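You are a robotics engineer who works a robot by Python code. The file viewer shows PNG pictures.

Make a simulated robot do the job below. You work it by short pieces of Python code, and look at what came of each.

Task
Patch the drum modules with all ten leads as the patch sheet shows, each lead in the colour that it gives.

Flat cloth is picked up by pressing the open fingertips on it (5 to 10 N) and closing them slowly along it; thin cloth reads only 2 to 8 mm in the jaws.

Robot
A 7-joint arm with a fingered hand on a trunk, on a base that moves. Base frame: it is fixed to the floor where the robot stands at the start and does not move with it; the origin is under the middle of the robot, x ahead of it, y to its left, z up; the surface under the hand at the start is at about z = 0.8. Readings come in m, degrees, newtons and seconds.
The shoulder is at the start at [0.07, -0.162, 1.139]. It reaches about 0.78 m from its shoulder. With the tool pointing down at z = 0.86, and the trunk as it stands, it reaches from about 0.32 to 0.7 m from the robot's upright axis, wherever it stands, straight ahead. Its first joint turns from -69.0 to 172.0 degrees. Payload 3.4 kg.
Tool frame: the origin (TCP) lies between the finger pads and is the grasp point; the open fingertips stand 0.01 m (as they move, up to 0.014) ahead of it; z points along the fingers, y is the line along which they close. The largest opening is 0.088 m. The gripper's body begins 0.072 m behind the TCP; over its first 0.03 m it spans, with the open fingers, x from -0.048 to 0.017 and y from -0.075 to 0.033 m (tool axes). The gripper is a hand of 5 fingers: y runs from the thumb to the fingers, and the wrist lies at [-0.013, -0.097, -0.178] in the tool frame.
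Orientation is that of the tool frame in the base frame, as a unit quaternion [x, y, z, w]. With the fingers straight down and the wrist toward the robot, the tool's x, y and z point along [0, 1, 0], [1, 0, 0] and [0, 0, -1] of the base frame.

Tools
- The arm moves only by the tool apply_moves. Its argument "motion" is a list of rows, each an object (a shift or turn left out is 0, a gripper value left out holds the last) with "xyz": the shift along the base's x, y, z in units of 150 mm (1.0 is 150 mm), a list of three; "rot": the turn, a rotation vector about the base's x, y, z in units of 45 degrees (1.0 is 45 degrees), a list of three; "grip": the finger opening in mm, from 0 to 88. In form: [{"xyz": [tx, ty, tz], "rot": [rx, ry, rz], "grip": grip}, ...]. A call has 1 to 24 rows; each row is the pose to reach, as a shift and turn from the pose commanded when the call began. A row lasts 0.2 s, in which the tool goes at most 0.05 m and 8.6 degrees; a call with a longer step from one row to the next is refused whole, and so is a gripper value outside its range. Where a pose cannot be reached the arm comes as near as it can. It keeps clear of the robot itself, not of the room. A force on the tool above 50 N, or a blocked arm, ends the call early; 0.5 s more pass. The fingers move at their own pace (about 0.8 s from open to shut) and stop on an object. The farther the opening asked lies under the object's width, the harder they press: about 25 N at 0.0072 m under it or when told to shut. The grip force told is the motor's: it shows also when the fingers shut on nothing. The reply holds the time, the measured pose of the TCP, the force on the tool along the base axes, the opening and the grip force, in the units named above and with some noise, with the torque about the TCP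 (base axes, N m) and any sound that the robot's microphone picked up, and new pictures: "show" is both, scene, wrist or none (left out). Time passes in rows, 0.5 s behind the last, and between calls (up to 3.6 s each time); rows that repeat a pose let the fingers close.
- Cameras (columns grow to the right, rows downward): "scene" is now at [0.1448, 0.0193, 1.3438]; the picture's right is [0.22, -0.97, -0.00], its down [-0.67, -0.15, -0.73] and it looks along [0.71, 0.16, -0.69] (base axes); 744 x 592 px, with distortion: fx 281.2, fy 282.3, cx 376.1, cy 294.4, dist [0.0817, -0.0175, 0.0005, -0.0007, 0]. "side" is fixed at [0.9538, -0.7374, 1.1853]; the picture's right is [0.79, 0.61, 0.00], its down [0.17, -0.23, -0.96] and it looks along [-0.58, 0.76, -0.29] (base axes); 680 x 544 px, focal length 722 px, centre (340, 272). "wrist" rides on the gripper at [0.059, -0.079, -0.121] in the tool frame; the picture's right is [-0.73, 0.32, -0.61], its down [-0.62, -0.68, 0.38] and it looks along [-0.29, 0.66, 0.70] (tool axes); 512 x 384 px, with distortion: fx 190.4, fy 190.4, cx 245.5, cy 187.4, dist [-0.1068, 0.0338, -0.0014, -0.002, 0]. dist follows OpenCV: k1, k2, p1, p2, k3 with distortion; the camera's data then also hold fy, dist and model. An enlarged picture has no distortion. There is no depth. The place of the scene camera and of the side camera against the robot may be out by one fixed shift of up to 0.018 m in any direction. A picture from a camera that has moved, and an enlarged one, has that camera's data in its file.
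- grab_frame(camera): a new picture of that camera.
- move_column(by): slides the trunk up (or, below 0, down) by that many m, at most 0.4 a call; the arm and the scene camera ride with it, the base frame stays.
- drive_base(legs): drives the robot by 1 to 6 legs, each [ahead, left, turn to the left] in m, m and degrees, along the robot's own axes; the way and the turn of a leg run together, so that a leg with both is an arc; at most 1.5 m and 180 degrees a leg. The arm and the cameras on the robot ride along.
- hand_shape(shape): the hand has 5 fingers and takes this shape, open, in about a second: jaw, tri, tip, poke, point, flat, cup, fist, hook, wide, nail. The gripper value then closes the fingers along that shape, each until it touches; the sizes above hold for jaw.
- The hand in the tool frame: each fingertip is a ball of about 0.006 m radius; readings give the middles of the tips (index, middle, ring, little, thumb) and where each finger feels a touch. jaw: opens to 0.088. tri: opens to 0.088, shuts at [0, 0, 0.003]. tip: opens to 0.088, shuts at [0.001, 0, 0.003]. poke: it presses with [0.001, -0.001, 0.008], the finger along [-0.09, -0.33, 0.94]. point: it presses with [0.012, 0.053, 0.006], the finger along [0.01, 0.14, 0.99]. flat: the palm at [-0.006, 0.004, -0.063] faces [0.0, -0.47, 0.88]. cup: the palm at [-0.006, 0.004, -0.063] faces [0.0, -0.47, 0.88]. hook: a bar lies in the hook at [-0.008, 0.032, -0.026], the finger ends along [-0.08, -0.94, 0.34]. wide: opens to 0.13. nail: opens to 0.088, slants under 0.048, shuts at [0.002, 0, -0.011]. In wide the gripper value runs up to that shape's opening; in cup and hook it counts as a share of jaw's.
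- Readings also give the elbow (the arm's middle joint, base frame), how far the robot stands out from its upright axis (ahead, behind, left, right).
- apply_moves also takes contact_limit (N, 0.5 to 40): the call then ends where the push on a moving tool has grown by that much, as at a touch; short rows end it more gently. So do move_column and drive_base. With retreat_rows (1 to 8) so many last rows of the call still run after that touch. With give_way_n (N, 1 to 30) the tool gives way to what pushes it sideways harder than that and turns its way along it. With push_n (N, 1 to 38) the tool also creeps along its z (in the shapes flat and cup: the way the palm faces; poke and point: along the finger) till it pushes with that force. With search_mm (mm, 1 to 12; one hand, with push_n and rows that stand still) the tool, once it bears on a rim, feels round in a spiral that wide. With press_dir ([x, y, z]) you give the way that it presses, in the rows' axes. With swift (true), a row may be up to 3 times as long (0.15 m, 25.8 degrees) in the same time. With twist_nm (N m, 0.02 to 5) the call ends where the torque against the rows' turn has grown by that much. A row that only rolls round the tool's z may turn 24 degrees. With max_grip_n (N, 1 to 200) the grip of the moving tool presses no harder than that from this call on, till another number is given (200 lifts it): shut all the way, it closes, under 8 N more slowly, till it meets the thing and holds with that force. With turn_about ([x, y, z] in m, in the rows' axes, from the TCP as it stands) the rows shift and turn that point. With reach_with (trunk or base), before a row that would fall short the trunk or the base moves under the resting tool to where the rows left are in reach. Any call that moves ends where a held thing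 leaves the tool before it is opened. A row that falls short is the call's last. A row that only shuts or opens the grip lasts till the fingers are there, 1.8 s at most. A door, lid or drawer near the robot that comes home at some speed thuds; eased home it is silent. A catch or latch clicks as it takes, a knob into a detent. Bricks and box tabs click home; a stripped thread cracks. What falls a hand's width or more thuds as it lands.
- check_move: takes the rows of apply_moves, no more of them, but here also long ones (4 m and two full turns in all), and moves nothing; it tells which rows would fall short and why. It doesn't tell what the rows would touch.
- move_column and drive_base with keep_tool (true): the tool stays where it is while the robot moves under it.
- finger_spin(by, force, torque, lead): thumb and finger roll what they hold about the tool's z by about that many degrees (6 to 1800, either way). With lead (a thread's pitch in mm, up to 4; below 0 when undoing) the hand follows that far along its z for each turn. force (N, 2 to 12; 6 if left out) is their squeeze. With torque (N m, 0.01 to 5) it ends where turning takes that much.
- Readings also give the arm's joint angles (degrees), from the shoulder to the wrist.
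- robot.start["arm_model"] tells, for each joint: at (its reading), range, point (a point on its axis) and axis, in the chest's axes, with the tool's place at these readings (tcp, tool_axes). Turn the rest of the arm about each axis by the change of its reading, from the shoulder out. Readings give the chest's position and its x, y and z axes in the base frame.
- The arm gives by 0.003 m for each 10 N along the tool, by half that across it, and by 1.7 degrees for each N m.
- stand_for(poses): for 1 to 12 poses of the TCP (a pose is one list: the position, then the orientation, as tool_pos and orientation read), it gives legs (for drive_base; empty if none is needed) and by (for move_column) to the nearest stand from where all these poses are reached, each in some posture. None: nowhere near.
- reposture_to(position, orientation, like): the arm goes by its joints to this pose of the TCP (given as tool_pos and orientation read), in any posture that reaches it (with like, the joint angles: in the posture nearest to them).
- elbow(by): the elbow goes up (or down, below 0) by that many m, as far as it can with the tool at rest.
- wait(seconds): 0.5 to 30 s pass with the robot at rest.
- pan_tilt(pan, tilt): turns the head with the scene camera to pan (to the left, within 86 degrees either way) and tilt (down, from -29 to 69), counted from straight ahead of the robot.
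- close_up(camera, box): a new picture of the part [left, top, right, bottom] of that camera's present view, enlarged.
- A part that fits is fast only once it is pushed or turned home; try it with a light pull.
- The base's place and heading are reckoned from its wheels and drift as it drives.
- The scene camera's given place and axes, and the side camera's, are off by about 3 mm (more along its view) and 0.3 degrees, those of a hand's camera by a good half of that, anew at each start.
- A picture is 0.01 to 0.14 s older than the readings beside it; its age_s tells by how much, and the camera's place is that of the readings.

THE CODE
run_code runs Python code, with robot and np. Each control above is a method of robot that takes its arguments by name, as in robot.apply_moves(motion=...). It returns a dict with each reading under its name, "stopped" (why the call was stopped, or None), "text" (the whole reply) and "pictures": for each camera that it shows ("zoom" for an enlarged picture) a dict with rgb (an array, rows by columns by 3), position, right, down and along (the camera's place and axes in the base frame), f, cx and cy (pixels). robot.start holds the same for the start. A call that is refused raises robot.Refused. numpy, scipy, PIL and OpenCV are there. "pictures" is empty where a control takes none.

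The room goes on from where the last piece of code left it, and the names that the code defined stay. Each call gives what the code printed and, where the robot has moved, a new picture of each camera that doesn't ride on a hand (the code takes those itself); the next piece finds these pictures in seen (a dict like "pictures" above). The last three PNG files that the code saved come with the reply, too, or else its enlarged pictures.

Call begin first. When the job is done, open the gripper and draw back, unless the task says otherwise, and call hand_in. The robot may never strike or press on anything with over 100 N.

Request:
begin()

```text
The code runs in /workdir/runs/start0.
clock: 0.0
tool_pos: [0.5872, -0.1626, 1.023]
orientation: [0.707, 0.707, -0.001, -0.001]
force: [0.0, 0.7, -0.1]
wrist_torque: [0.01, 0.02, -0.02]
grip_width: 0.0874
grasp_force: 0.0
shape: jaw
fingertips: [[0.0053, 0.049, 0.0024], [-0.0092, 0.0502, 0.0028], [-0.0233, 0.0498, 0.0002], [-0.0363, 0.0482, -0.0162], [0.0, -0.0508, 0.0004]]
joint angles: [91.4, 44.4, -79.5, 96.1, -116.7, 78.2, -127.8]
elbow: [0.311, -0.3595, 1.1512]
trunk travel left (down, up): [-0.625, 0.315]
robot x, y, heading: [-0.0008, -0.0009, -0.2]
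stands out: [0.652, 0.261, 0.261, 0.429]
chest position: [0.001, -0.0022, 1.1378]
chest axes: [[1.0, 0.0, -0.001], [0.0, 1.0, 0.0017], [0.001, -0.0017, 1.0]]
head pan, tilt: [13.0, 43.2]
at 0 s; pictures: scene, side
```

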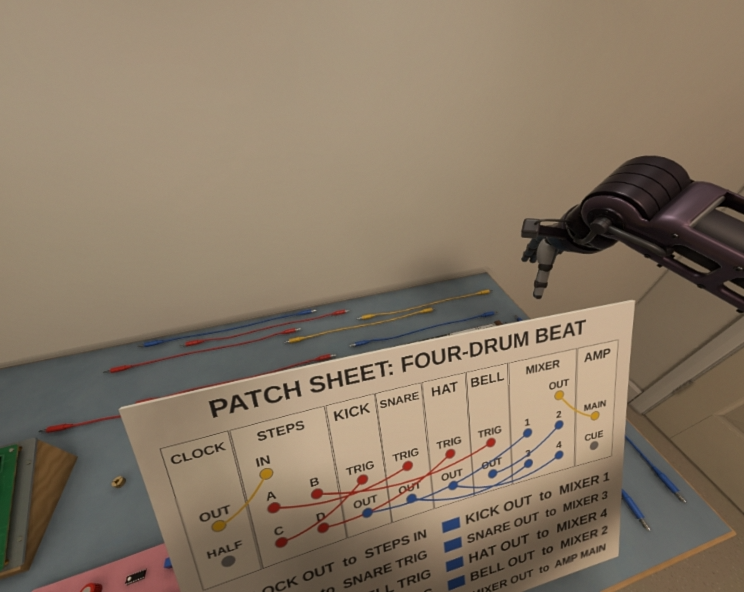

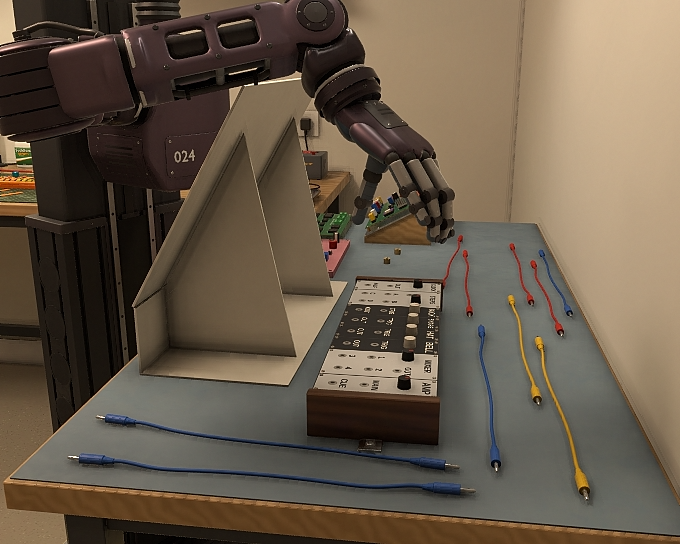

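```python
from PIL import Image
import cv2, json
print(robot.start.keys())
print({k:v for k,v in robot.start.items() if k not in('pictures','text')})
for c,p in robot.start['pictures'].items():
    print(c,{k:v for k,v in p.items() if k!='rgb'})
r=robot.pan_tilt(pan=0,tilt=62)
print(r['text'])
r=robot.grab_frame(camera='wrist')
p=r['pictures']['wrist'];print({k:v for k,v in p.items() if k!='rgb'})
Image.fromarray(p['rgb']).resize((1024,768)).save('w.png')
r=robot.close_up(camera='side',box=[280,250,480,470])
Image.fromarray(r['pictures']['zoom']['rgb']).save('z.png')
print({k:v for k,v in r['pictures']['zoom'].items() if k!='rgb'}, r['pictures']['zoom']['rgb'].shape)
```

```text
dict_keys(['stopped', 'text', 'clock', 'tool_pos', 'orientation', 'force', 'wrist_torque', 'grip_width', 'grasp_force', 'shape', 'fingertips', 'joint angles', 'elbow', 'trunk travel left (down, up)', 'robot x, y, heading', 'stands out', 'chest position', 'chest axes', 'head pan, tilt', 'pictures', 'arm_model'])
{'stopped': None, 'clock': 0.0, 'tool_pos': [0.5872, -0.1626, 1.023], 'orientation': [0.707, 0.707, -0.001, -0.001], 'force': [0.0, 0.7, -0.1], 'wrist_torque': [0.01, 0.02, -0.02], 'grip_width': 0.0874, 'grasp_force': 0.0, 'shape': 'jaw', 'fingertips': [[0.0053, 0.049, 0.0024], [-0.0092, 0.0502, 0.0028], [-0.0233, 0.0498, 0.0002], [-0.0363, 0.0482, -0.0162], [0.0, -0.0508, 0.0004]], 'joint angles': [91.4, 44.4, -79.5, 96.1, -116.7, 78.2, -127.8], 'elbow': [0.311, -0.3595, 1.1512], 'trunk travel left (down, up)': [-0.625, 0.315], 'robot x, y, heading': [-0.0008, -0.0009, -0.2], 'stands out': [0.652, 0.261, 0.261, 0.429], 'chest position': [0.001, -0.0022, 1.1378], 'chest axes': [[1.0, 0.0, -0.001], [0.0, 1.0, 0.0017], [0.001, -0.0017, 1.0]], 'head pan, tilt': [13.0, 43.2], 'arm_model': {'at':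 [91.43, 44.4, -79.48, 96.12, -116.75, 78.17, -127.82], 'range': [[-66.0, 170.0], [-23.0, 147.0], [-147.0, 147.0], [2.0, 144.0], [-164.0, 164.0], [-81.0, 81.0], [-172.0, 172.0]], 'point': [[0.0689, -0.0932, 0.0002], [0.0689, -0.1598, 0.0003], [0.1351, -0.2246, 0.0022], [0.309, -0.3559, 0.0121], [0.3817, -0.309, 0.0297], [0.4887, -0.1717, 0.0645], [0.5219, -0.1718, 0.0206]], 'axis': [[0.0, -1.0, 0.0017], [0.026, -0.0017, -0.9997], [0.7142, -0.6997, 0.0198], [-0.1533, -0.1288, 0.9797], [0.603, 0.7733, 0.1961], [-0.6301, 0.6124, -0.4774], [0.6025, -0.0023, -0.7981]], 'slides': [False, False, False, False, False, False, False], 'tcp': [0.5858, -0.1596, -0.1133], 'tool_axes': [[0.0006, 1.0, -0.0024], [1.0, -0.0006, 0.0009], [0.0009, -0.0024, -1.0]]}}
scene {'position': array([0.1448, 0.0193, 1.3438]), 'right': array([ 0.2242, -0.9745, -0.0019]), 'down': array([-0.6681, -0.1523, -0.7283]), 'along': array([ 0.7095,  0.1646, -0.6852]), 'f': 281.2, 'cx': 376.1, 'cy': 294.4, 'fy': 282.3, 'dist': array([ 0.0817, -0.0175,  0.0005, -0.0007,  0.    ]), 'model': 'radial', 'age_s': 0.045}
wrist {'position': array([ 0.5084, -0.1042,  1.1452]), 'right': array([ 0.3214, -0.7253,  0.6088]), 'down': array([-0.6814, -0.6236, -0.3832]), 'along': array([ 0.6575, -0.2916, -0.6947]), 'f': 190.4, 'cx': 245.5, 'cy': 187.4, 'fy': 190.4, 'dist': array([-0.1068,  0.0338, -0.0014, -0.002 ,  0.    ]), 'model': 'radial', 'age_s': 0.032}
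side {'position': array([ 0.9538, -0.7374,  1.1853]), 'right': array([0.7945, 0.6073, 0.    ]), 'down': array([ 0.175 , -0.229 , -0.9576]), 'along': array([-0.5815,  0.7608, -0.2882]), 'f': 722.1, 'cx': 340.0, 'cy': 272.0, 'age_s': 0.045}
clock: 1.2
tool_pos: [0.587, -0.1629, 1.0233]
orientation: [0.707, 0.707, -0.001, -0.001]
force: [0.0, 0.5, 0.5]
wrist_torque: [-0.02, 0.02, 0.0]
grip_width: 0.0874
grasp_force: 0.2
shape: jaw
fingertips: [[0.0053, 0.049, 0.0024], [-0.0092, 0.0502, 0.0028], [-0.0233, 0.0498, 0.0002], [-0.0363, 0.0482, -0.0162], [0.0, -0.0508, 0.0004]]
joint angles: [91.5, 44.5, -79.4, 96.1, -116.6, 78.2, -127.9]
elbow: [0.311, -0.3595, 1.1512]
trunk travel left (down, up): [-0.625, 0.315]
robot x, y, heading: [-0.0008, -0.0009, -0.2]
stands out: [0.652, 0.261, 0.261, 0.429]
chest position: [0.001, -0.0022, 1.1378]
chest axes: [[1.0, 0.0, -0.001], [0.0, 1.0, 0.0017], [0.001, -0.0017, 1.0]]
head pan, tilt: [0.0, 61.9]
{'position': array([ 0.5083, -0.1046,  1.1456]), 'right': array([ 0.322 , -0.726 ,  0.6077]), 'down': array([-0.6818, -0.6231, -0.3832]), 'along': array([ 0.6569, -0.291 , -0.6957]), 'f': 190.4, 'cx': 245.5, 'cy': 187.4, 'fy': 190.4, 'dist': array([-0.1068,  0.0338, -0.0014, -0.002 ,  0.    ]), 'model': 'radial', 'age_s': 0.025}
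{'position': array([ 0.9538, -0.7374,  1.1853]), 'right': array([0.7945, 0.6073, 0.    ]), 'down': array([ 0.175 , -0.229 , -0.9576]), 'along': array([-0.5815,  0.7608, -0.2882]), 'f': 1785.6, 'cx': 241.1, 'cy': 54.4, 'age_s': 0.038} (544, 680, 3)
at 1 s; pictures: scene, side, w.png, z.png
```

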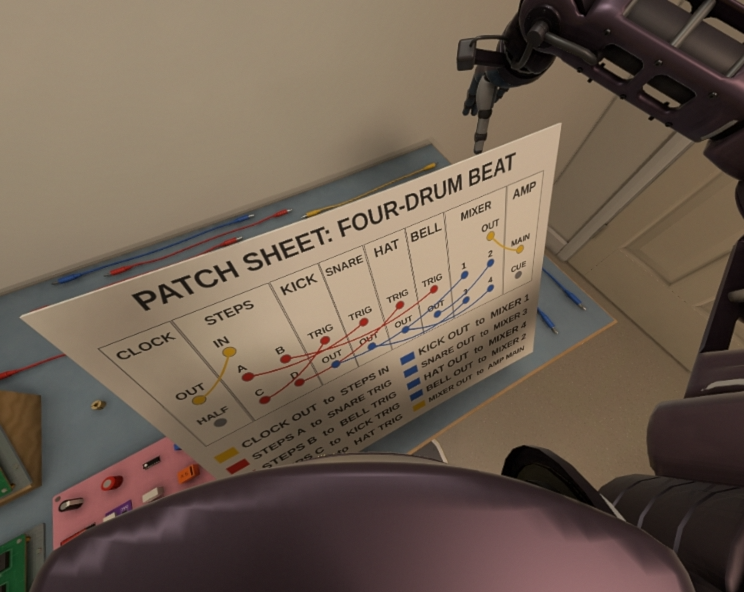

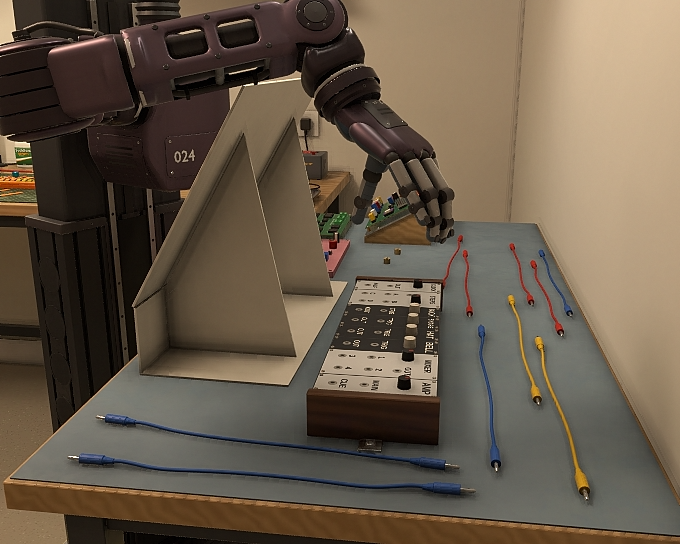

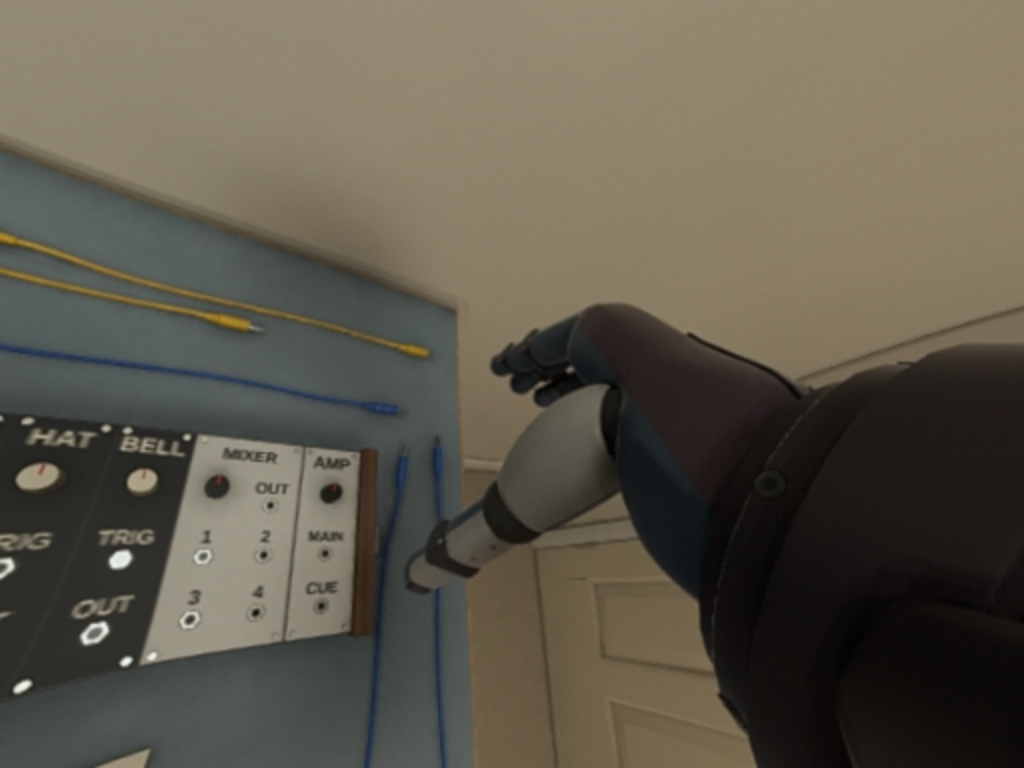

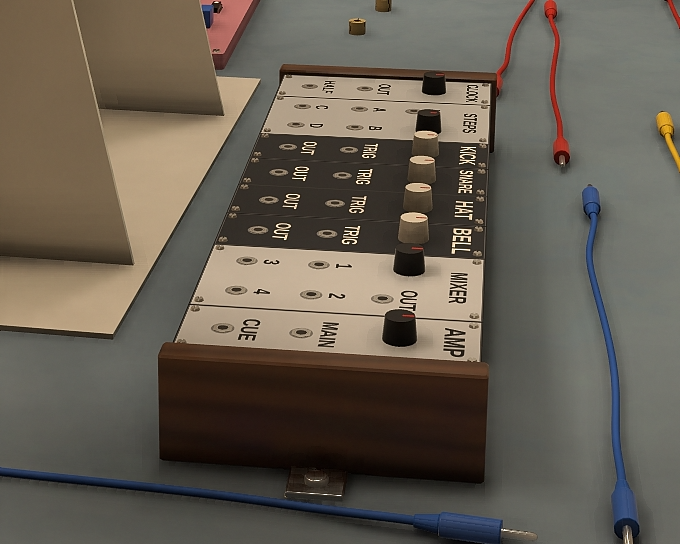

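```python
import time
r=robot.pan_tilt(pan=0,tilt=48)
r=robot.close_up(camera='scene',box=[100,200,600,592])
Image.fromarray(r['pictures']['zoom']['rgb']).save('z.png')
r=robot.close_up(camera='scene',box=[180,380,400,592])
Image.fromarray(r['pictures']['zoom']['rgb']).save('z2.png')
```

```text
at 2 s; pictures: scene, side, z.png, z2.png
```

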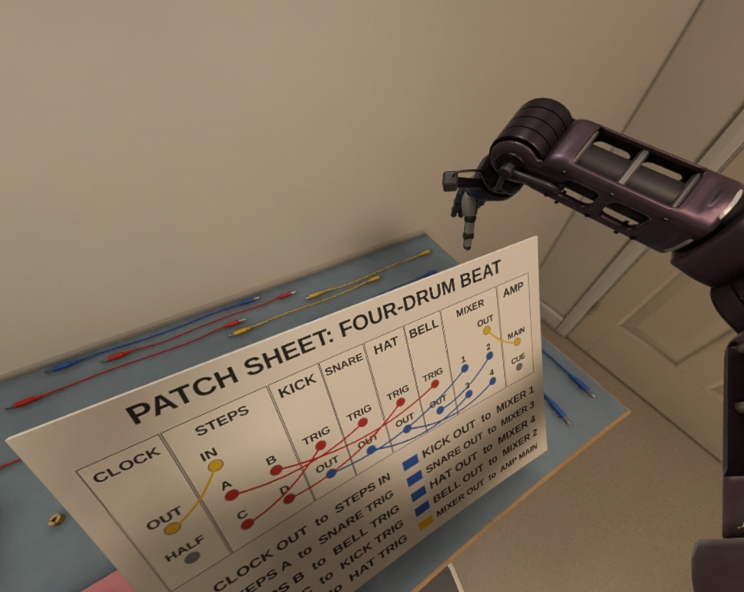

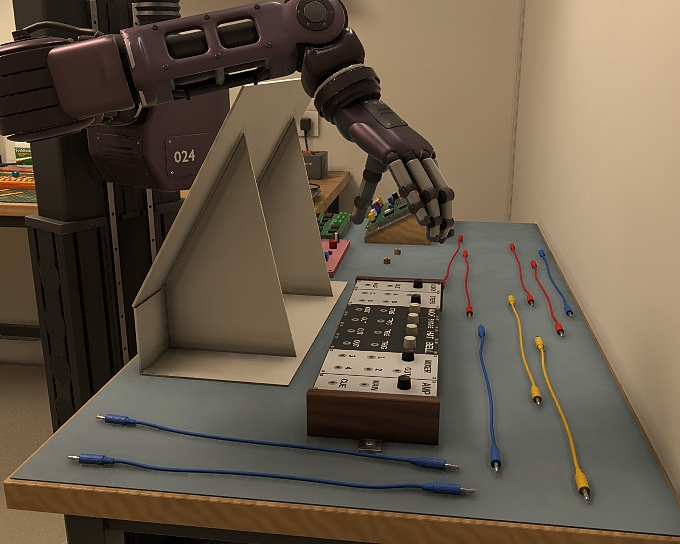

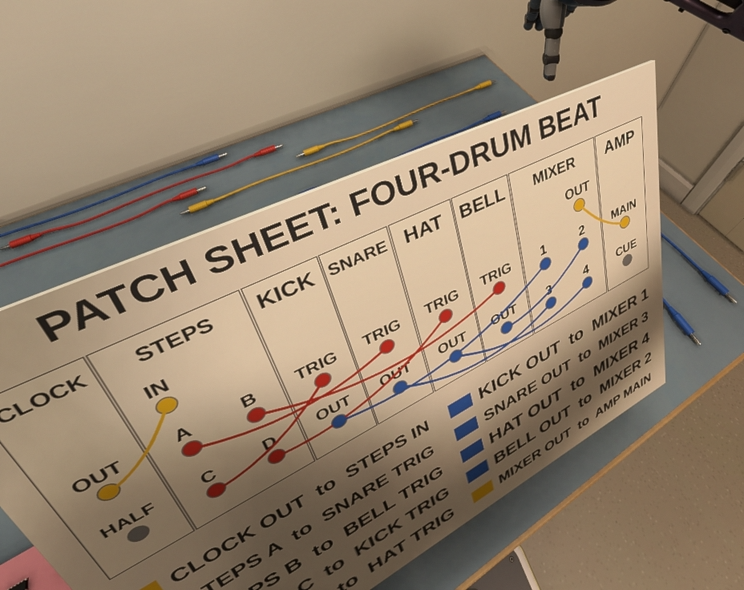

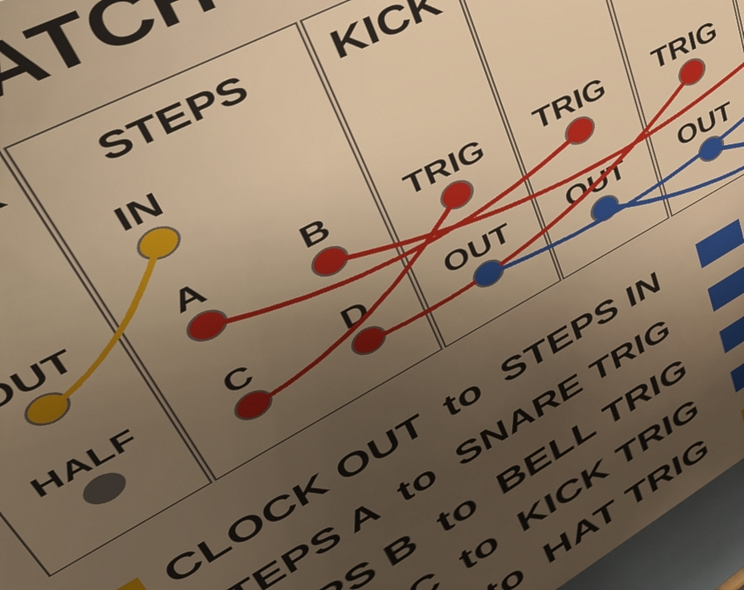

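```python
from scipy.spatial.transform import Rotation as Rot
np.set_printoptions(precision=4,suppress=True,linewidth=160)
def Kof(p):
    return np.array([[p['f'],0,p['cx']],[0,p.get('fy',p['f']),p['cy']],[0,0,1.]])
def Rof(p): return np.array([p['right'],p['down'],p['along']],float)
def ray(p,uv):
    uv=np.array(uv,float).reshape(-1,1,2)
    d=p.get('dist',None)
    if d is None: d=np.zeros(5)
    n=cv2.undistortPointsIter(uv,Kof(p),np.array(d,float),None,None,(3,100,1e-9)).reshape(-1,2)
    v=np.c_[n,np.ones(len(n))]@Rof(p)
    v/=np.linalg.norm(v,axis=1)[:,None]
    return v if len(v)>1 else v[0]
def onz(p,uv,z):
    v=np.atleast_2d(ray(p,uv));o=np.array(p['position'],float)
    P=o+v*((z-o[2])/v[:,2])[:,None]
    return P if len(P)>1 else P[0]
def proj(p,P):
    P=np.atleast_2d(np.array(P,float));c=(P-p['position'])@Rof(p).T
    d=p.get('dist',None)
    if d is None: d=np.zeros(5)
    uv,_=cv2.projectPoints(c,np.zeros(3),np.zeros(3),Kof(p),np.array(d,float))
    uv=uv.reshape(-1,2)
    return uv if len(uv)>1 else uv[0]
def tri(obs):
    A=np.zeros((3,3));b=np.zeros(3)
    for p,uv in obs:
        v=ray(p,uv);M=np.eye(3)-np.outer(v,v);A+=M;b+=M@p['position']
    X=np.linalg.solve(A,b)
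    res=[np.linalg.norm(np.cross(X-p['position'],ray(p,uv))) for p,uv in obs]
    return X,np.array(res)
def save(p,name,s=1):
    im=Image.fromarray(p['rgb'] if isinstance(p,dict) else p)
    if s!=1: im=im.resize((int(im.width*s),int(im.height*s)),Image.BICUBIC)
    im.save(name)
def zoom(cam,box,name=None):
    p=robot.close_up(camera=cam,box=[int(b) for b in box])['pictures']['zoom']
    if name: save(p,name)
    return p
def frame(cam): return robot.grab_frame(camera=cam)['pictures'][cam]
S0=robot.start['pictures']['side'];C0=robot.start['pictures']['scene']
print('sheet top right',tri([(S0,(243,86)),(C0,(635,301))]))
print('sheet top left',tri([(S0,(301,78)),(C0,(120,407))]))
print('table near right corner',tri([(S0,(5,481)),(C0,(734,534))]))
print('blue1 tip',tri([(S0,(97,417)),(C0,(649,531))]))
print('blue2 tip',tri([(S0,(68,458)),(C0,(685,503))]))
print('yellow',tri([(S0,(587,500)),(C0,(492,291))]))
for uv in [(5,481),(140,375),(289,386),(347,282),(307,437),(438,446),(537,223),(680,515),(587,500),(497,471)]:
    print(uv,onz(S0,uv,0.8))
r=robot.move_column(by=0.25)
print(r['text'])
r=robot.pan_tilt(pan=20,tilt=55)
```

```text
sheet top right (array([ 0.3874, -0.1683,  1.1531]), array([0.0008, 0.0008]))
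sheet top left (array([0.1849, 0.1841, 1.1593]), array([0.0149, 0.0149]))
table near right corner (array([ 0.341 , -0.4554,  0.7995]), array([0.0008, 0.0008]))
blue1 tip (array([ 0.3135, -0.3361,  0.8074]), array([0.0004, 0.0004]))
blue2 tip (array([ 0.363 , -0.4025,  0.8069]), array([0.0004, 0.0004]))
yellow (array([ 0.7896, -0.1632,  0.8056]), array([0.0015, 0.0015]))
(5, 481) [ 0.3408 -0.4561  0.8   ]
(140, 375) [ 0.2494 -0.2295  0.8   ]
(289, 386) [ 0.4189 -0.1396  0.8   ]
(347, 282) [0.2235 0.2385 0.8   ]
(307, 437) [ 0.5147 -0.2201  0.8   ]
(438, 446) [ 0.6334 -0.1523  0.8   ]
(537, 223) [0.3037 0.8886 0.8   ]
(680, 515) [ 0.8601 -0.1254  0.8   ]
(587, 500) [ 0.7878 -0.1527  0.8   ]
(497, 471) [ 0.7022 -0.1583  0.8   ]
clock: 6.1
tool_pos: [0.5882, -0.1634, 1.2731]
orientation: [0.707, 0.707, -0.001, -0.001]
force: [-0.1, 0.5, 0.6]
wrist_torque: [0.04, -0.03, 0.02]
grip_width: 0.0874
grasp_force: 0.0
shape: jaw
fingertips: [[0.0053, 0.049, 0.0024], [-0.0092, 0.0502, 0.0028], [-0.0233, 0.0498, 0.0002], [-0.0363, 0.0482, -0.0162], [0.0, -0.0508, 0.0004]]
joint angles: [91.5, 44.3, -79.1, 95.9, -116.6, 78.5, -128.1]
elbow: [0.3089, -0.3583, 1.3975]
trunk travel left (down, up): [-0.875, 0.065]
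robot x, y, heading: [-0.0008, -0.0009, -0.2]
stands out: [0.652, 0.261, 0.261, 0.429]
chest position: [0.0011, -0.0036, 1.3862]
chest axes: [[1.0, 0.0, -0.0011], [0.0, 1.0, 0.0018], [0.0011, -0.0018, 1.0]]
head pan, tilt: [0.0, 48.1]
at 7 s; pictures: scene, side
```

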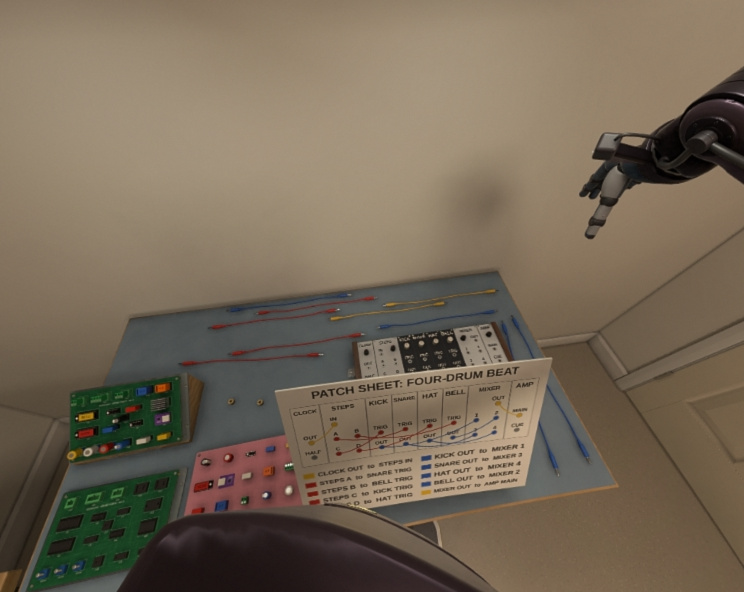

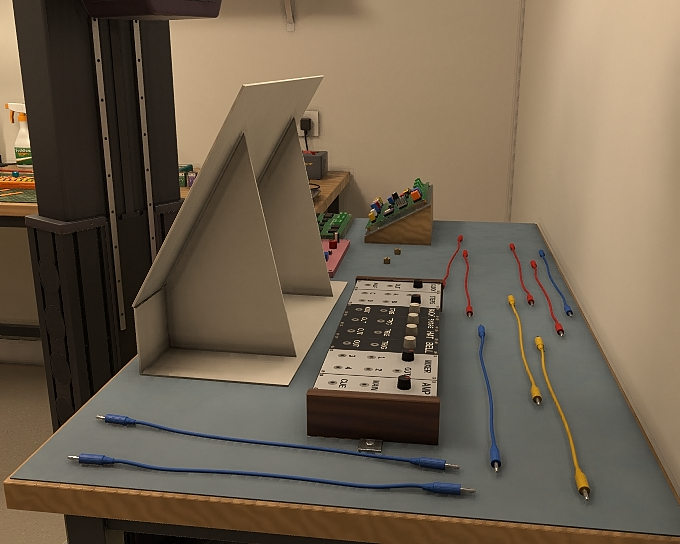

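```python
C1=seen['scene'];S1=seen['side']
print({k:v for k,v in C1.items() if k!='rgb'})
zA=zoom('scene',[330,260,530,420],'z.png')
r=robot.pan_tilt(pan=-60,tilt=45);C2=r['pictures']['scene'];save(C2,'a.png')
r=robot.pan_tilt(pan=-86,tilt=65);C3=r['pictures']['scene'];save(C3,'b.png')
r=robot.pan_tilt(pan=80,tilt=50);C4=r['pictures']['scene']
print(onz(C1,(595,335),0))
```

```text
{'position': array([0.1292, 0.0255, 1.5728]), 'right': array([ 0.341 , -0.9401, -0.002 ]), 'down': array([-0.7701, -0.2782, -0.5741]), 'along': array([ 0.5391,  0.1973, -0.8188]), 'f': 281.2, 'cx': 376.1, 'cy': 294.4, 'fy': 282.3, 'dist': array([ 0.0817, -0.0175,  0.0005, -0.0007,  0.    ]), 'model': 'radial', 'age_s': 0.041}
[ 1.3324 -0.927   0.    ]
at 14 s; pictures: scene, side, z.png, a.png, b.png
```

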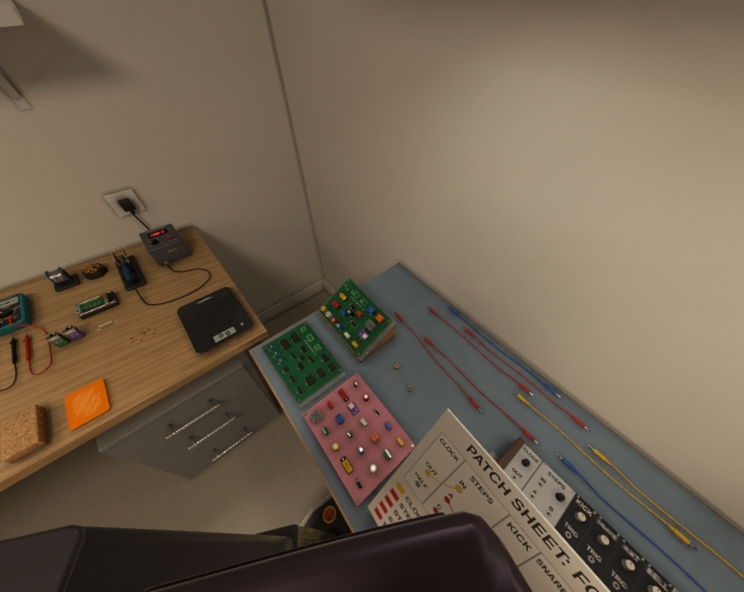

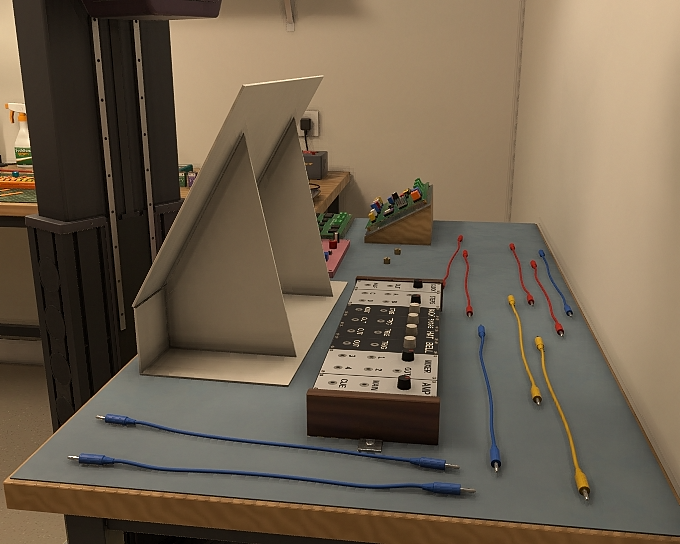

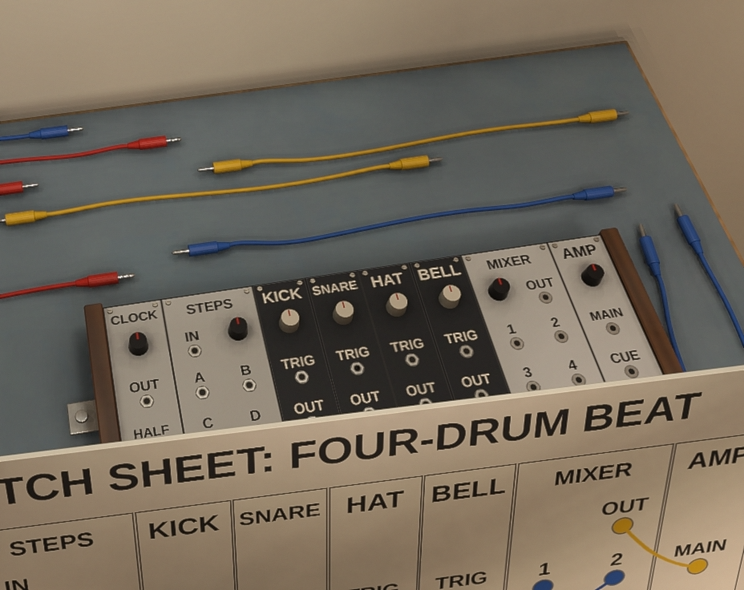

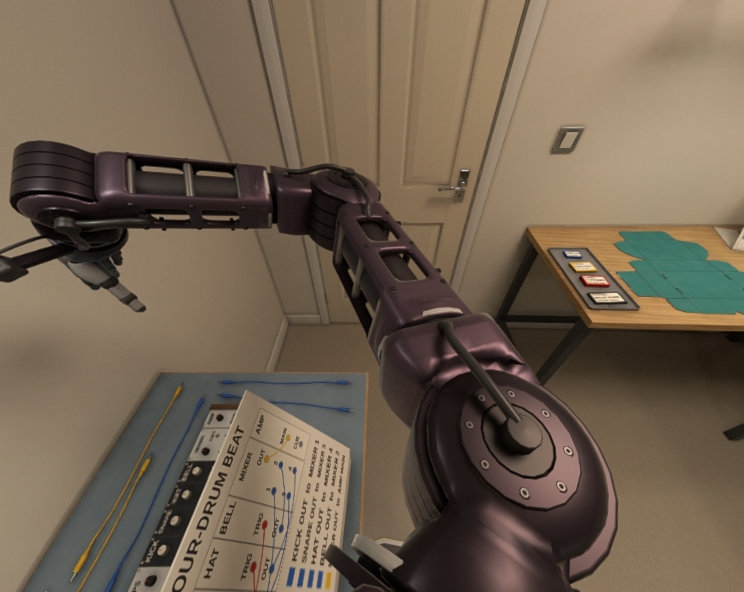

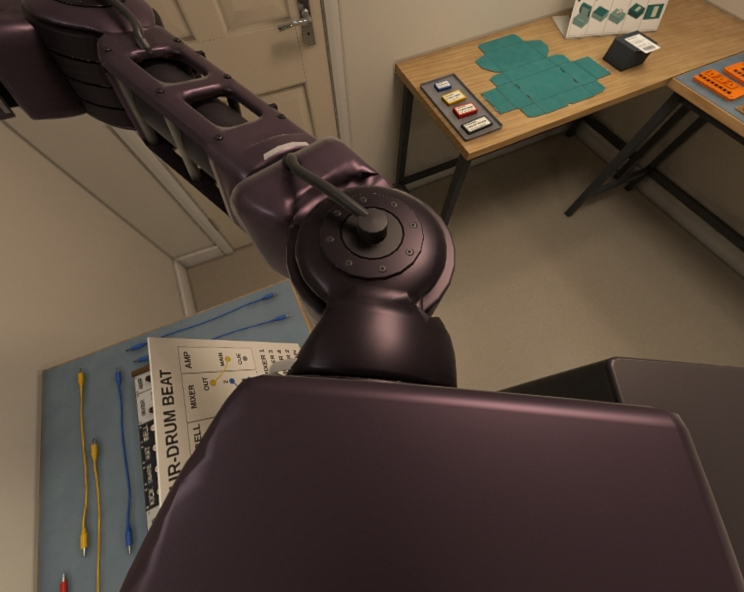

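```python
r=robot.move_column(by=0.06)
r=robot.pan_tilt(pan=5,tilt=60);C5=r['pictures']['scene']
print(C5['position'])
c=proj(C5,[0.47,-0.02,0.85]);print(c)
zB=zoom('scene',[c[0]-85,c[1]-65,c[0]+85,c[1]+65]);save(zB,'z.png',2)
zS=zoom('side',[310,275,450,400]);save(zS,'z2.png',2)
```

```text
[0.127  0.004  1.6284]
[394.6114 325.8269]
at 17 s; pictures: scene, side, z.png, z2.png
```

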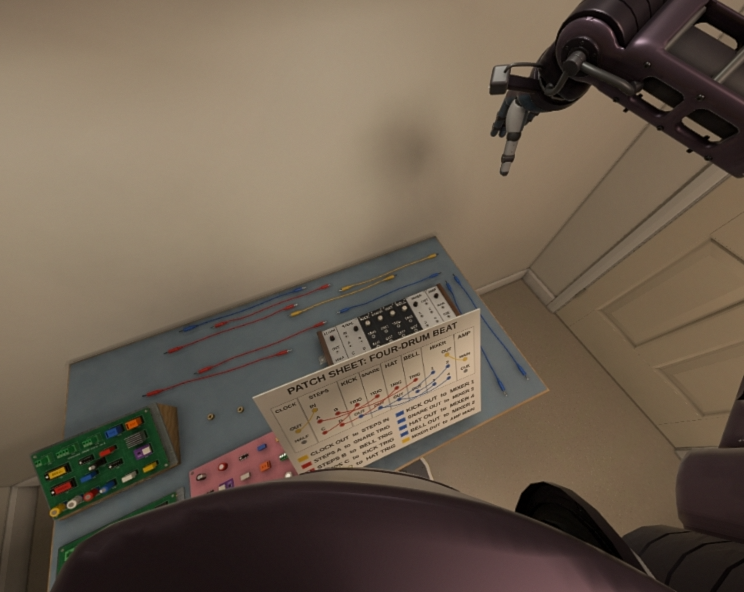

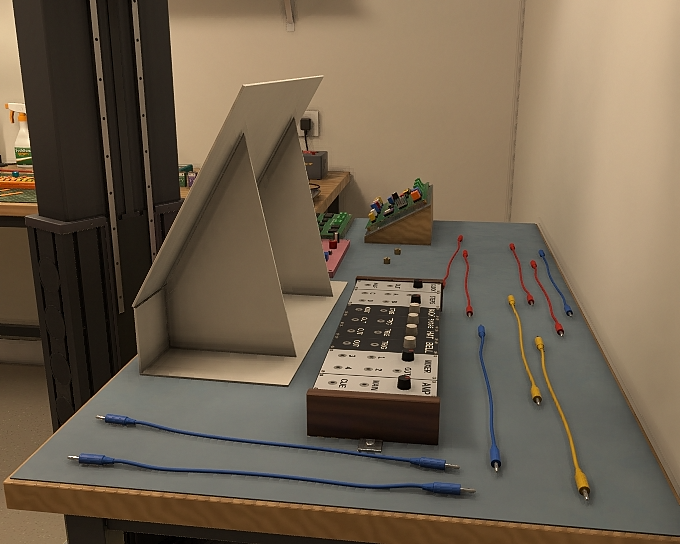

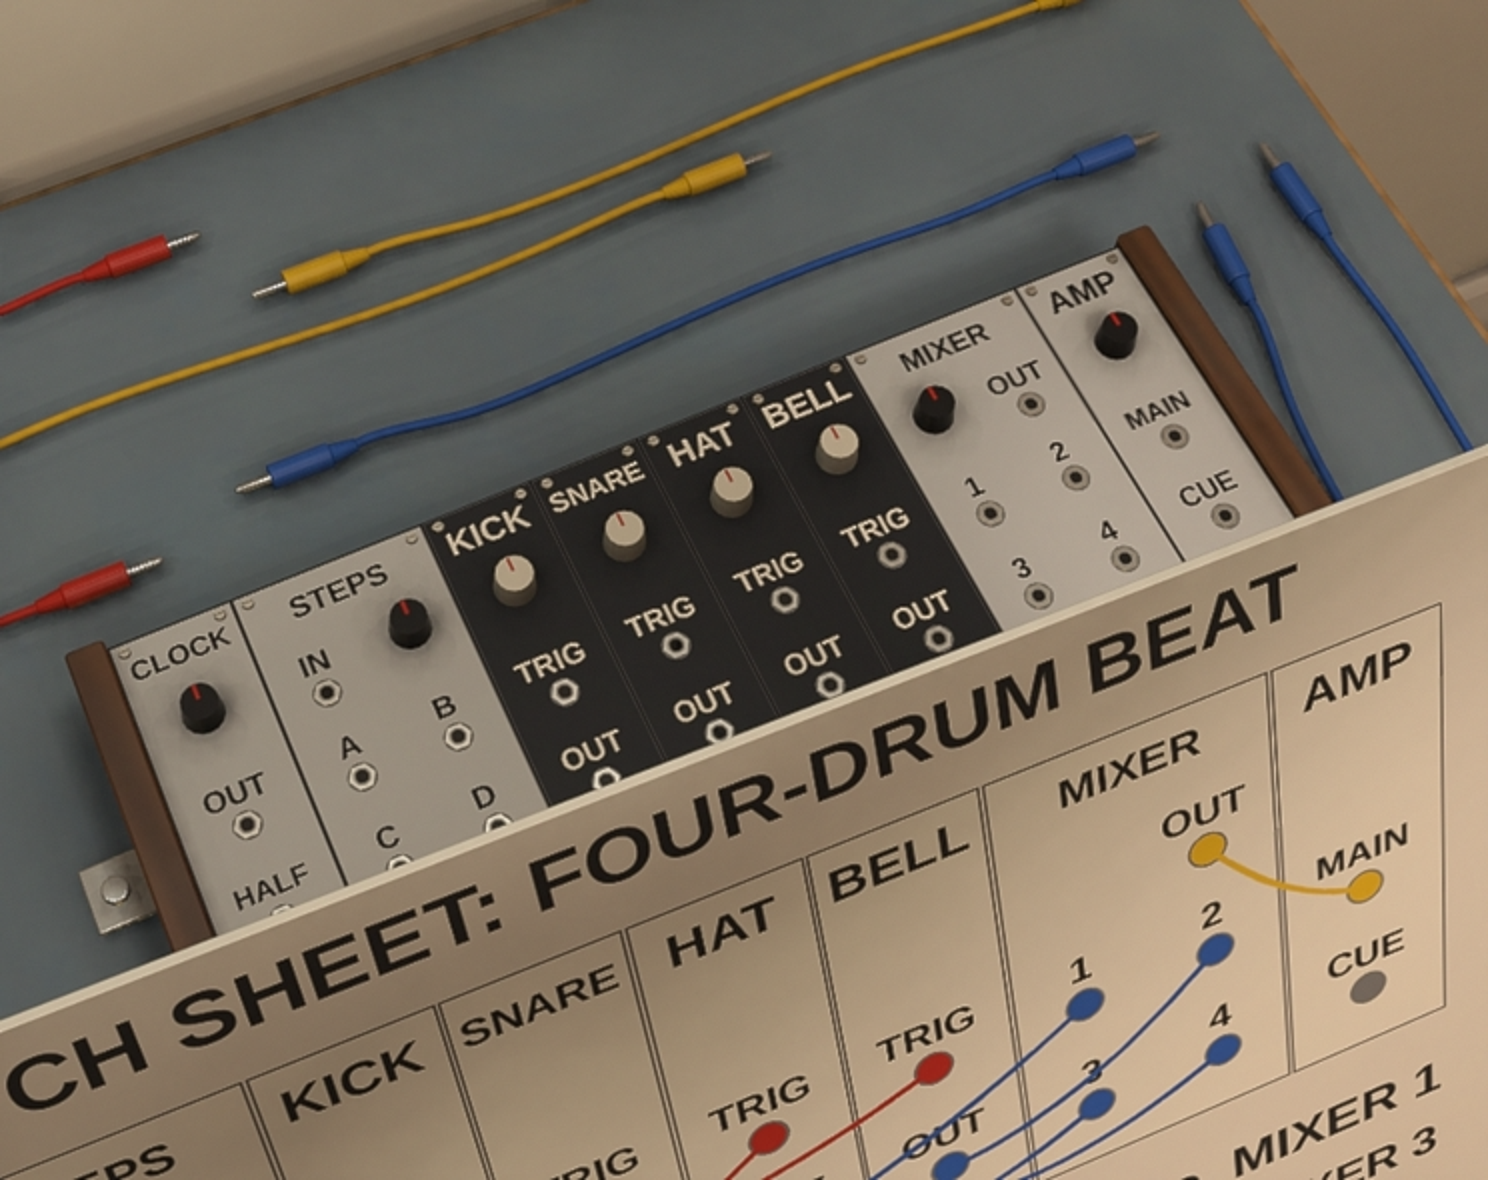

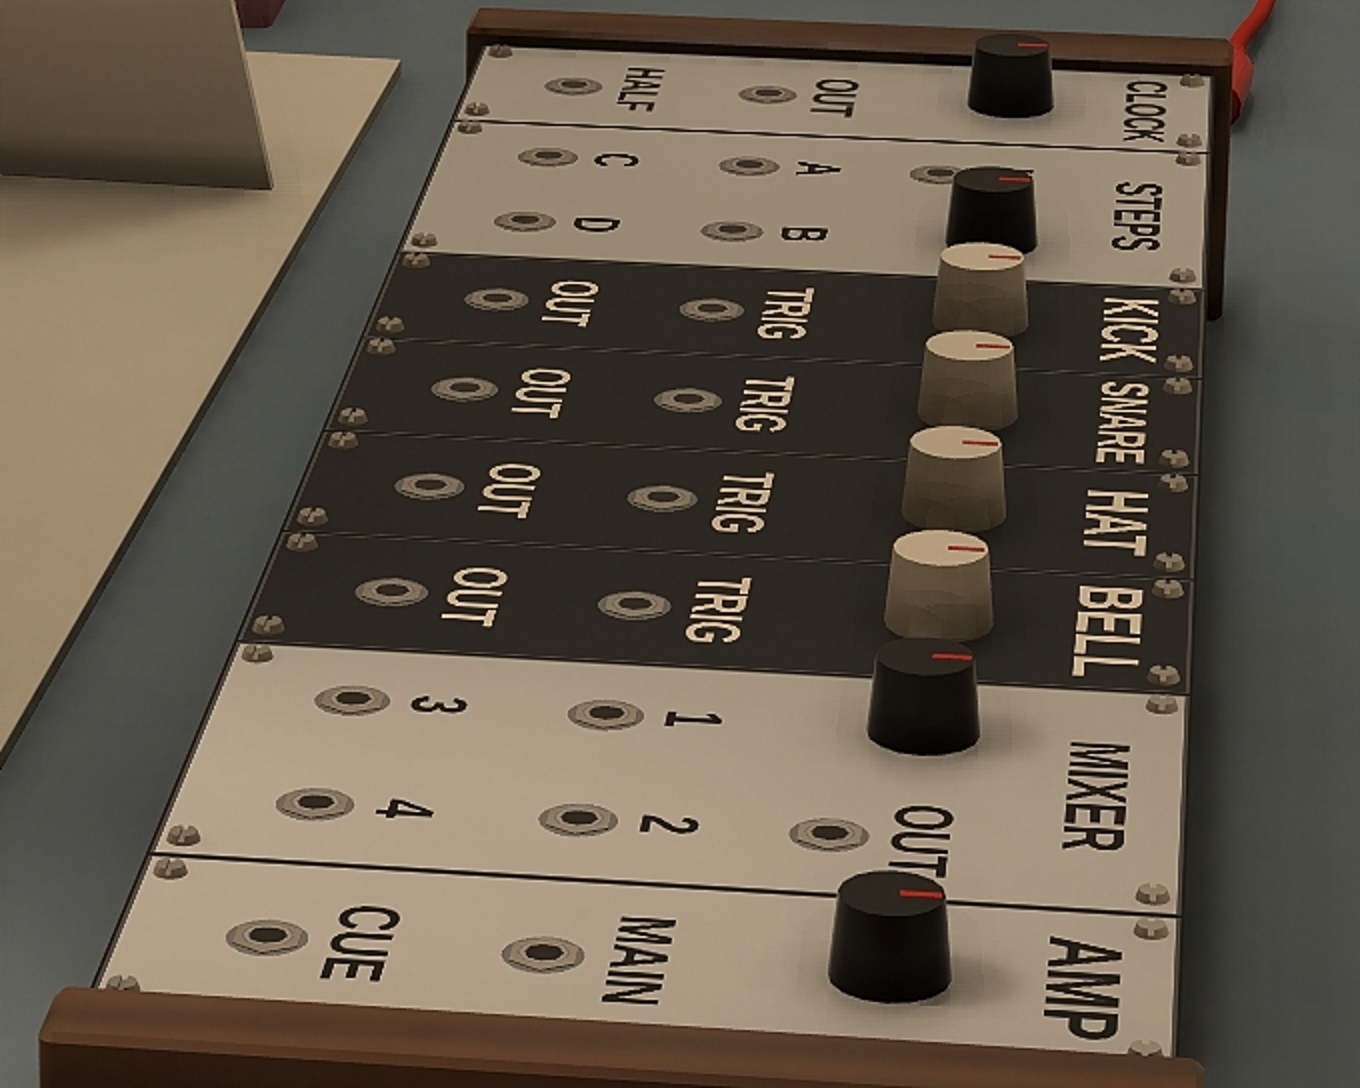

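```python
JS={'CLK_OUT':(768,93),'HALF':(574,85),'A':(749,165),'C':(549,156),'IN':(940,174),'B':(732,230),'D':(525,220),
'K_T':(712,308),'K_O':(497,298),'S_T':(688,399),'S_O':(465,387),'H_T':(662,497),'H_O':(430,484),'B_T':(635,604),'B_O':(392,591),
'M1':(606,713),'M3':(353,698),'M2':(578,818),'M4':(315,802),'M_O':(829,833),'MAIN':(543,953),'CUE':(267,935)}
JB={'CLK_OUT':(247,824),'A':(362,777),'IN':(327,692),'B':(458,736),'K_T':(565,691),'S_T':(676,644),'H_T':(785,598),'B_T':(892,554),'S_O':(719,732),'H_O':(830,685),'B_O':(938,638),
'M1':(990,513),'M3':(1039,595),'M2':(1076,477),'M4':(1125,558),'M_O':(1031,403),'MAIN':(1175,436),'CUE':(1225,515)}
J0={}
for k in JB:
    X,res=tri([(zS,(np.array(JS[k])+.5)/2-.5),(zB,(np.array(JB[k])+.5)/2-.5)]);J0[k]=X;print(k,X,res)
d=J0['CLK_OUT']-J0['MAIN'];th=np.degrees(np.arctan2(d[1],d[0]))-90;print(th)
TH=np.radians(th)
U=np.array([np.cos(TH),np.sin(TH),0]);V=np.array([-np.sin(TH),np.cos(TH),0]);Z=np.array([0,0,1.])
TM=np.array([U,V,Z])
def T(P): return np.array(P)@TM.T
def B(Q): return np.array(Q)@TM
for k in JS:
    print(k,T(onz(zS,(np.array(JS[k])+.5)/2-.5,np.mean([J0[j][2] for j in J0]))), T(J0[k]) if k in J0 else '')
def ortho(p,ur,vr,z,res=0.001,grid=0.05):
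    # image: up = +u, left = +v
    us=np.arange(ur[1],ur[0],-res);vs=np.arange(vr[1],vr[0],-res)
    vv,uu=np.meshgrid(vs,us)
    P=B(np.c_[uu.ravel(),vv.ravel(),np.full(uu.size,z)])
    c=(P-p['position'])@Rof(p).T
    x=c[:,0]/c[:,2];y=c[:,1]/c[:,2]
    d=p.get('dist',None)
    if d is not None:
        r2=x*x+y*y;k=1+d[0]*r2+d[1]*r2*r2+d[4]*r2**3
        x,y=x*k+2*d[2]*x*y+d[3]*(r2+2*x*x),y*k+d[2]*(r2+2*y*y)+2*d[3]*x*y
        x[r2>4]=1e3
    mx=(x*p['f']+p['cx']);my=(y*p.get('fy',p['f'])+p['cy']);mx[c[:,2]<0.01]=-10
    im=cv2.remap(p['rgb'],mx.reshape(uu.shape).astype('f4'),my.reshape(uu.shape).astype('f4'),cv2.INTER_CUBIC)
    if grid:
        ov=im.copy()
        for u in np.arange(np.ceil(ur[0]/grid)*grid,ur[1],grid):
            yy=int(round((ur[1]-u)/res));cv2.line(ov,(0,yy),(im.shape[1],yy),(255,255,255),1);cv2.putText(im,'%.2f'%u,(2,yy-2),0,0.4,(0,255,0),1);cv2.putText(ov,'%.2f'%u,(2,yy-2),0,0.4,(0,255,0),1)
        for v in np.arange(np.ceil(vr[0]/grid)*grid,vr[1],grid):
            xx=int(round((vr[1]-v)/res));cv2.line(ov,(xx,0),(xx,im.shape[0]),(255,255,255),1);cv2.putText(im,'%.2f'%v,(xx+2,12),0,0.4,(0,255,0),1);cv2.putText(ov,'%.2f'%v,(xx+2,12),0,0.4,(0,255,0),1)
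        im=cv2.addWeighted(im,0.8,ov,0.2,0)
    return im
zL=zoom('scene',[130,200,570,480])
save(ortho(zL,(0.0,0.75),(-0.65,0.5),0.804,0.0008),'o.png')
```

```text
CLK_OUT [0.3784 0.1396 0.8485] [0.0008 0.0008]
A [0.3977 0.1046 0.8484] [0.0009 0.0009]
IN [0.426  0.1201 0.8484] [0.0008 0.0008]
B [0.4144 0.0748 0.8485] [0.0008 0.0008]
K_T [0.4332 0.041  0.8487] [0.0009 0.0009]
S_T [0.4532 0.0052 0.8487] [0.0008 0.0008]
H_T [ 0.4731 -0.0306  0.8488] [0.0007 0.0007]
B_T [ 0.4929 -0.0664  0.8488] [0.0009 0.0009]
S_O [ 0.4232 -0.0112  0.8487] [0.0008 0.0008]
H_O [ 0.443  -0.047   0.8488] [0.0009 0.0009]
B_O [ 0.4631 -0.0828  0.8487] [0.0008 0.0008]
M1 [ 0.5115 -0.0999  0.8488] [0.0009 0.0009]
M3 [ 0.4818 -0.1167  0.849 ] [0.0008 0.0008]
M2 [ 0.528  -0.1297  0.8488] [0.0008 0.0008]
M4 [ 0.4982 -0.1462  0.8489] [0.0007 0.0007]
M_O [ 0.5561 -0.1141  0.8488] [0.0009 0.0009]
MAIN [ 0.5474 -0.1646  0.8487] [0.0009 0.0009]
CUE [ 0.5176 -0.1811  0.8489] [0.0007 0.0007]
29.039578035173008
CLK_OUT [ 0.3993 -0.0614  0.8487] [ 0.3986 -0.0616  0.8485]
HALF [ 0.3653 -0.0618  0.8487] 
A [ 0.3993 -0.1015  0.8487] [ 0.3985 -0.1016  0.8484]
C [ 0.3654 -0.1016  0.8487] 
IN [ 0.4315 -0.1016  0.8487] [ 0.4308 -0.1018  0.8484]
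B [ 0.3993 -0.1354  0.8487] [ 0.3986 -0.1358  0.8485]
D [ 0.3652 -0.1353  0.8487] 
K_T [ 0.3994 -0.1735  0.8487] [ 0.3987 -0.1745  0.8487]
K_O [ 0.3652 -0.1737  0.8487] 
S_T [ 0.3994 -0.2146  0.8487] [ 0.3987 -0.2154  0.8487]
S_O [ 0.3653 -0.2144  0.8487] [ 0.3646 -0.2152  0.8487]
H_T [ 0.3993 -0.2555  0.8487] [ 0.3988 -0.2565  0.8488]
H_O [ 0.3653 -0.2553  0.8487] [ 0.3645 -0.2562  0.8488]
B_T [ 0.3995 -0.2965  0.8487] [ 0.3987 -0.2973  0.8488]
B_O [ 0.3653 -0.2967  0.8487] [ 0.3647 -0.2972  0.8487]
M1 [ 0.3994 -0.3348  0.8487] [ 0.3987 -0.3356  0.8488]
M3 [ 0.3653 -0.3347  0.8487] [ 0.3646 -0.3359  0.849 ]
M2 [ 0.3994 -0.3688  0.8487] [ 0.3987 -0.3697  0.8488]
M4 [ 0.3652 -0.3688  0.8487] [ 0.3646 -0.3697  0.8489]
M_O [ 0.4316 -0.3687  0.8487] [ 0.4309 -0.3697  0.8488]
MAIN [ 0.3994 -0.4089  0.8487] [ 0.3986 -0.4096  0.8487]
CUE [ 0.3652 -0.4088  0.8487] [ 0.3646 -0.4096  0.8489]
at 17 s; pictures: o.png
```

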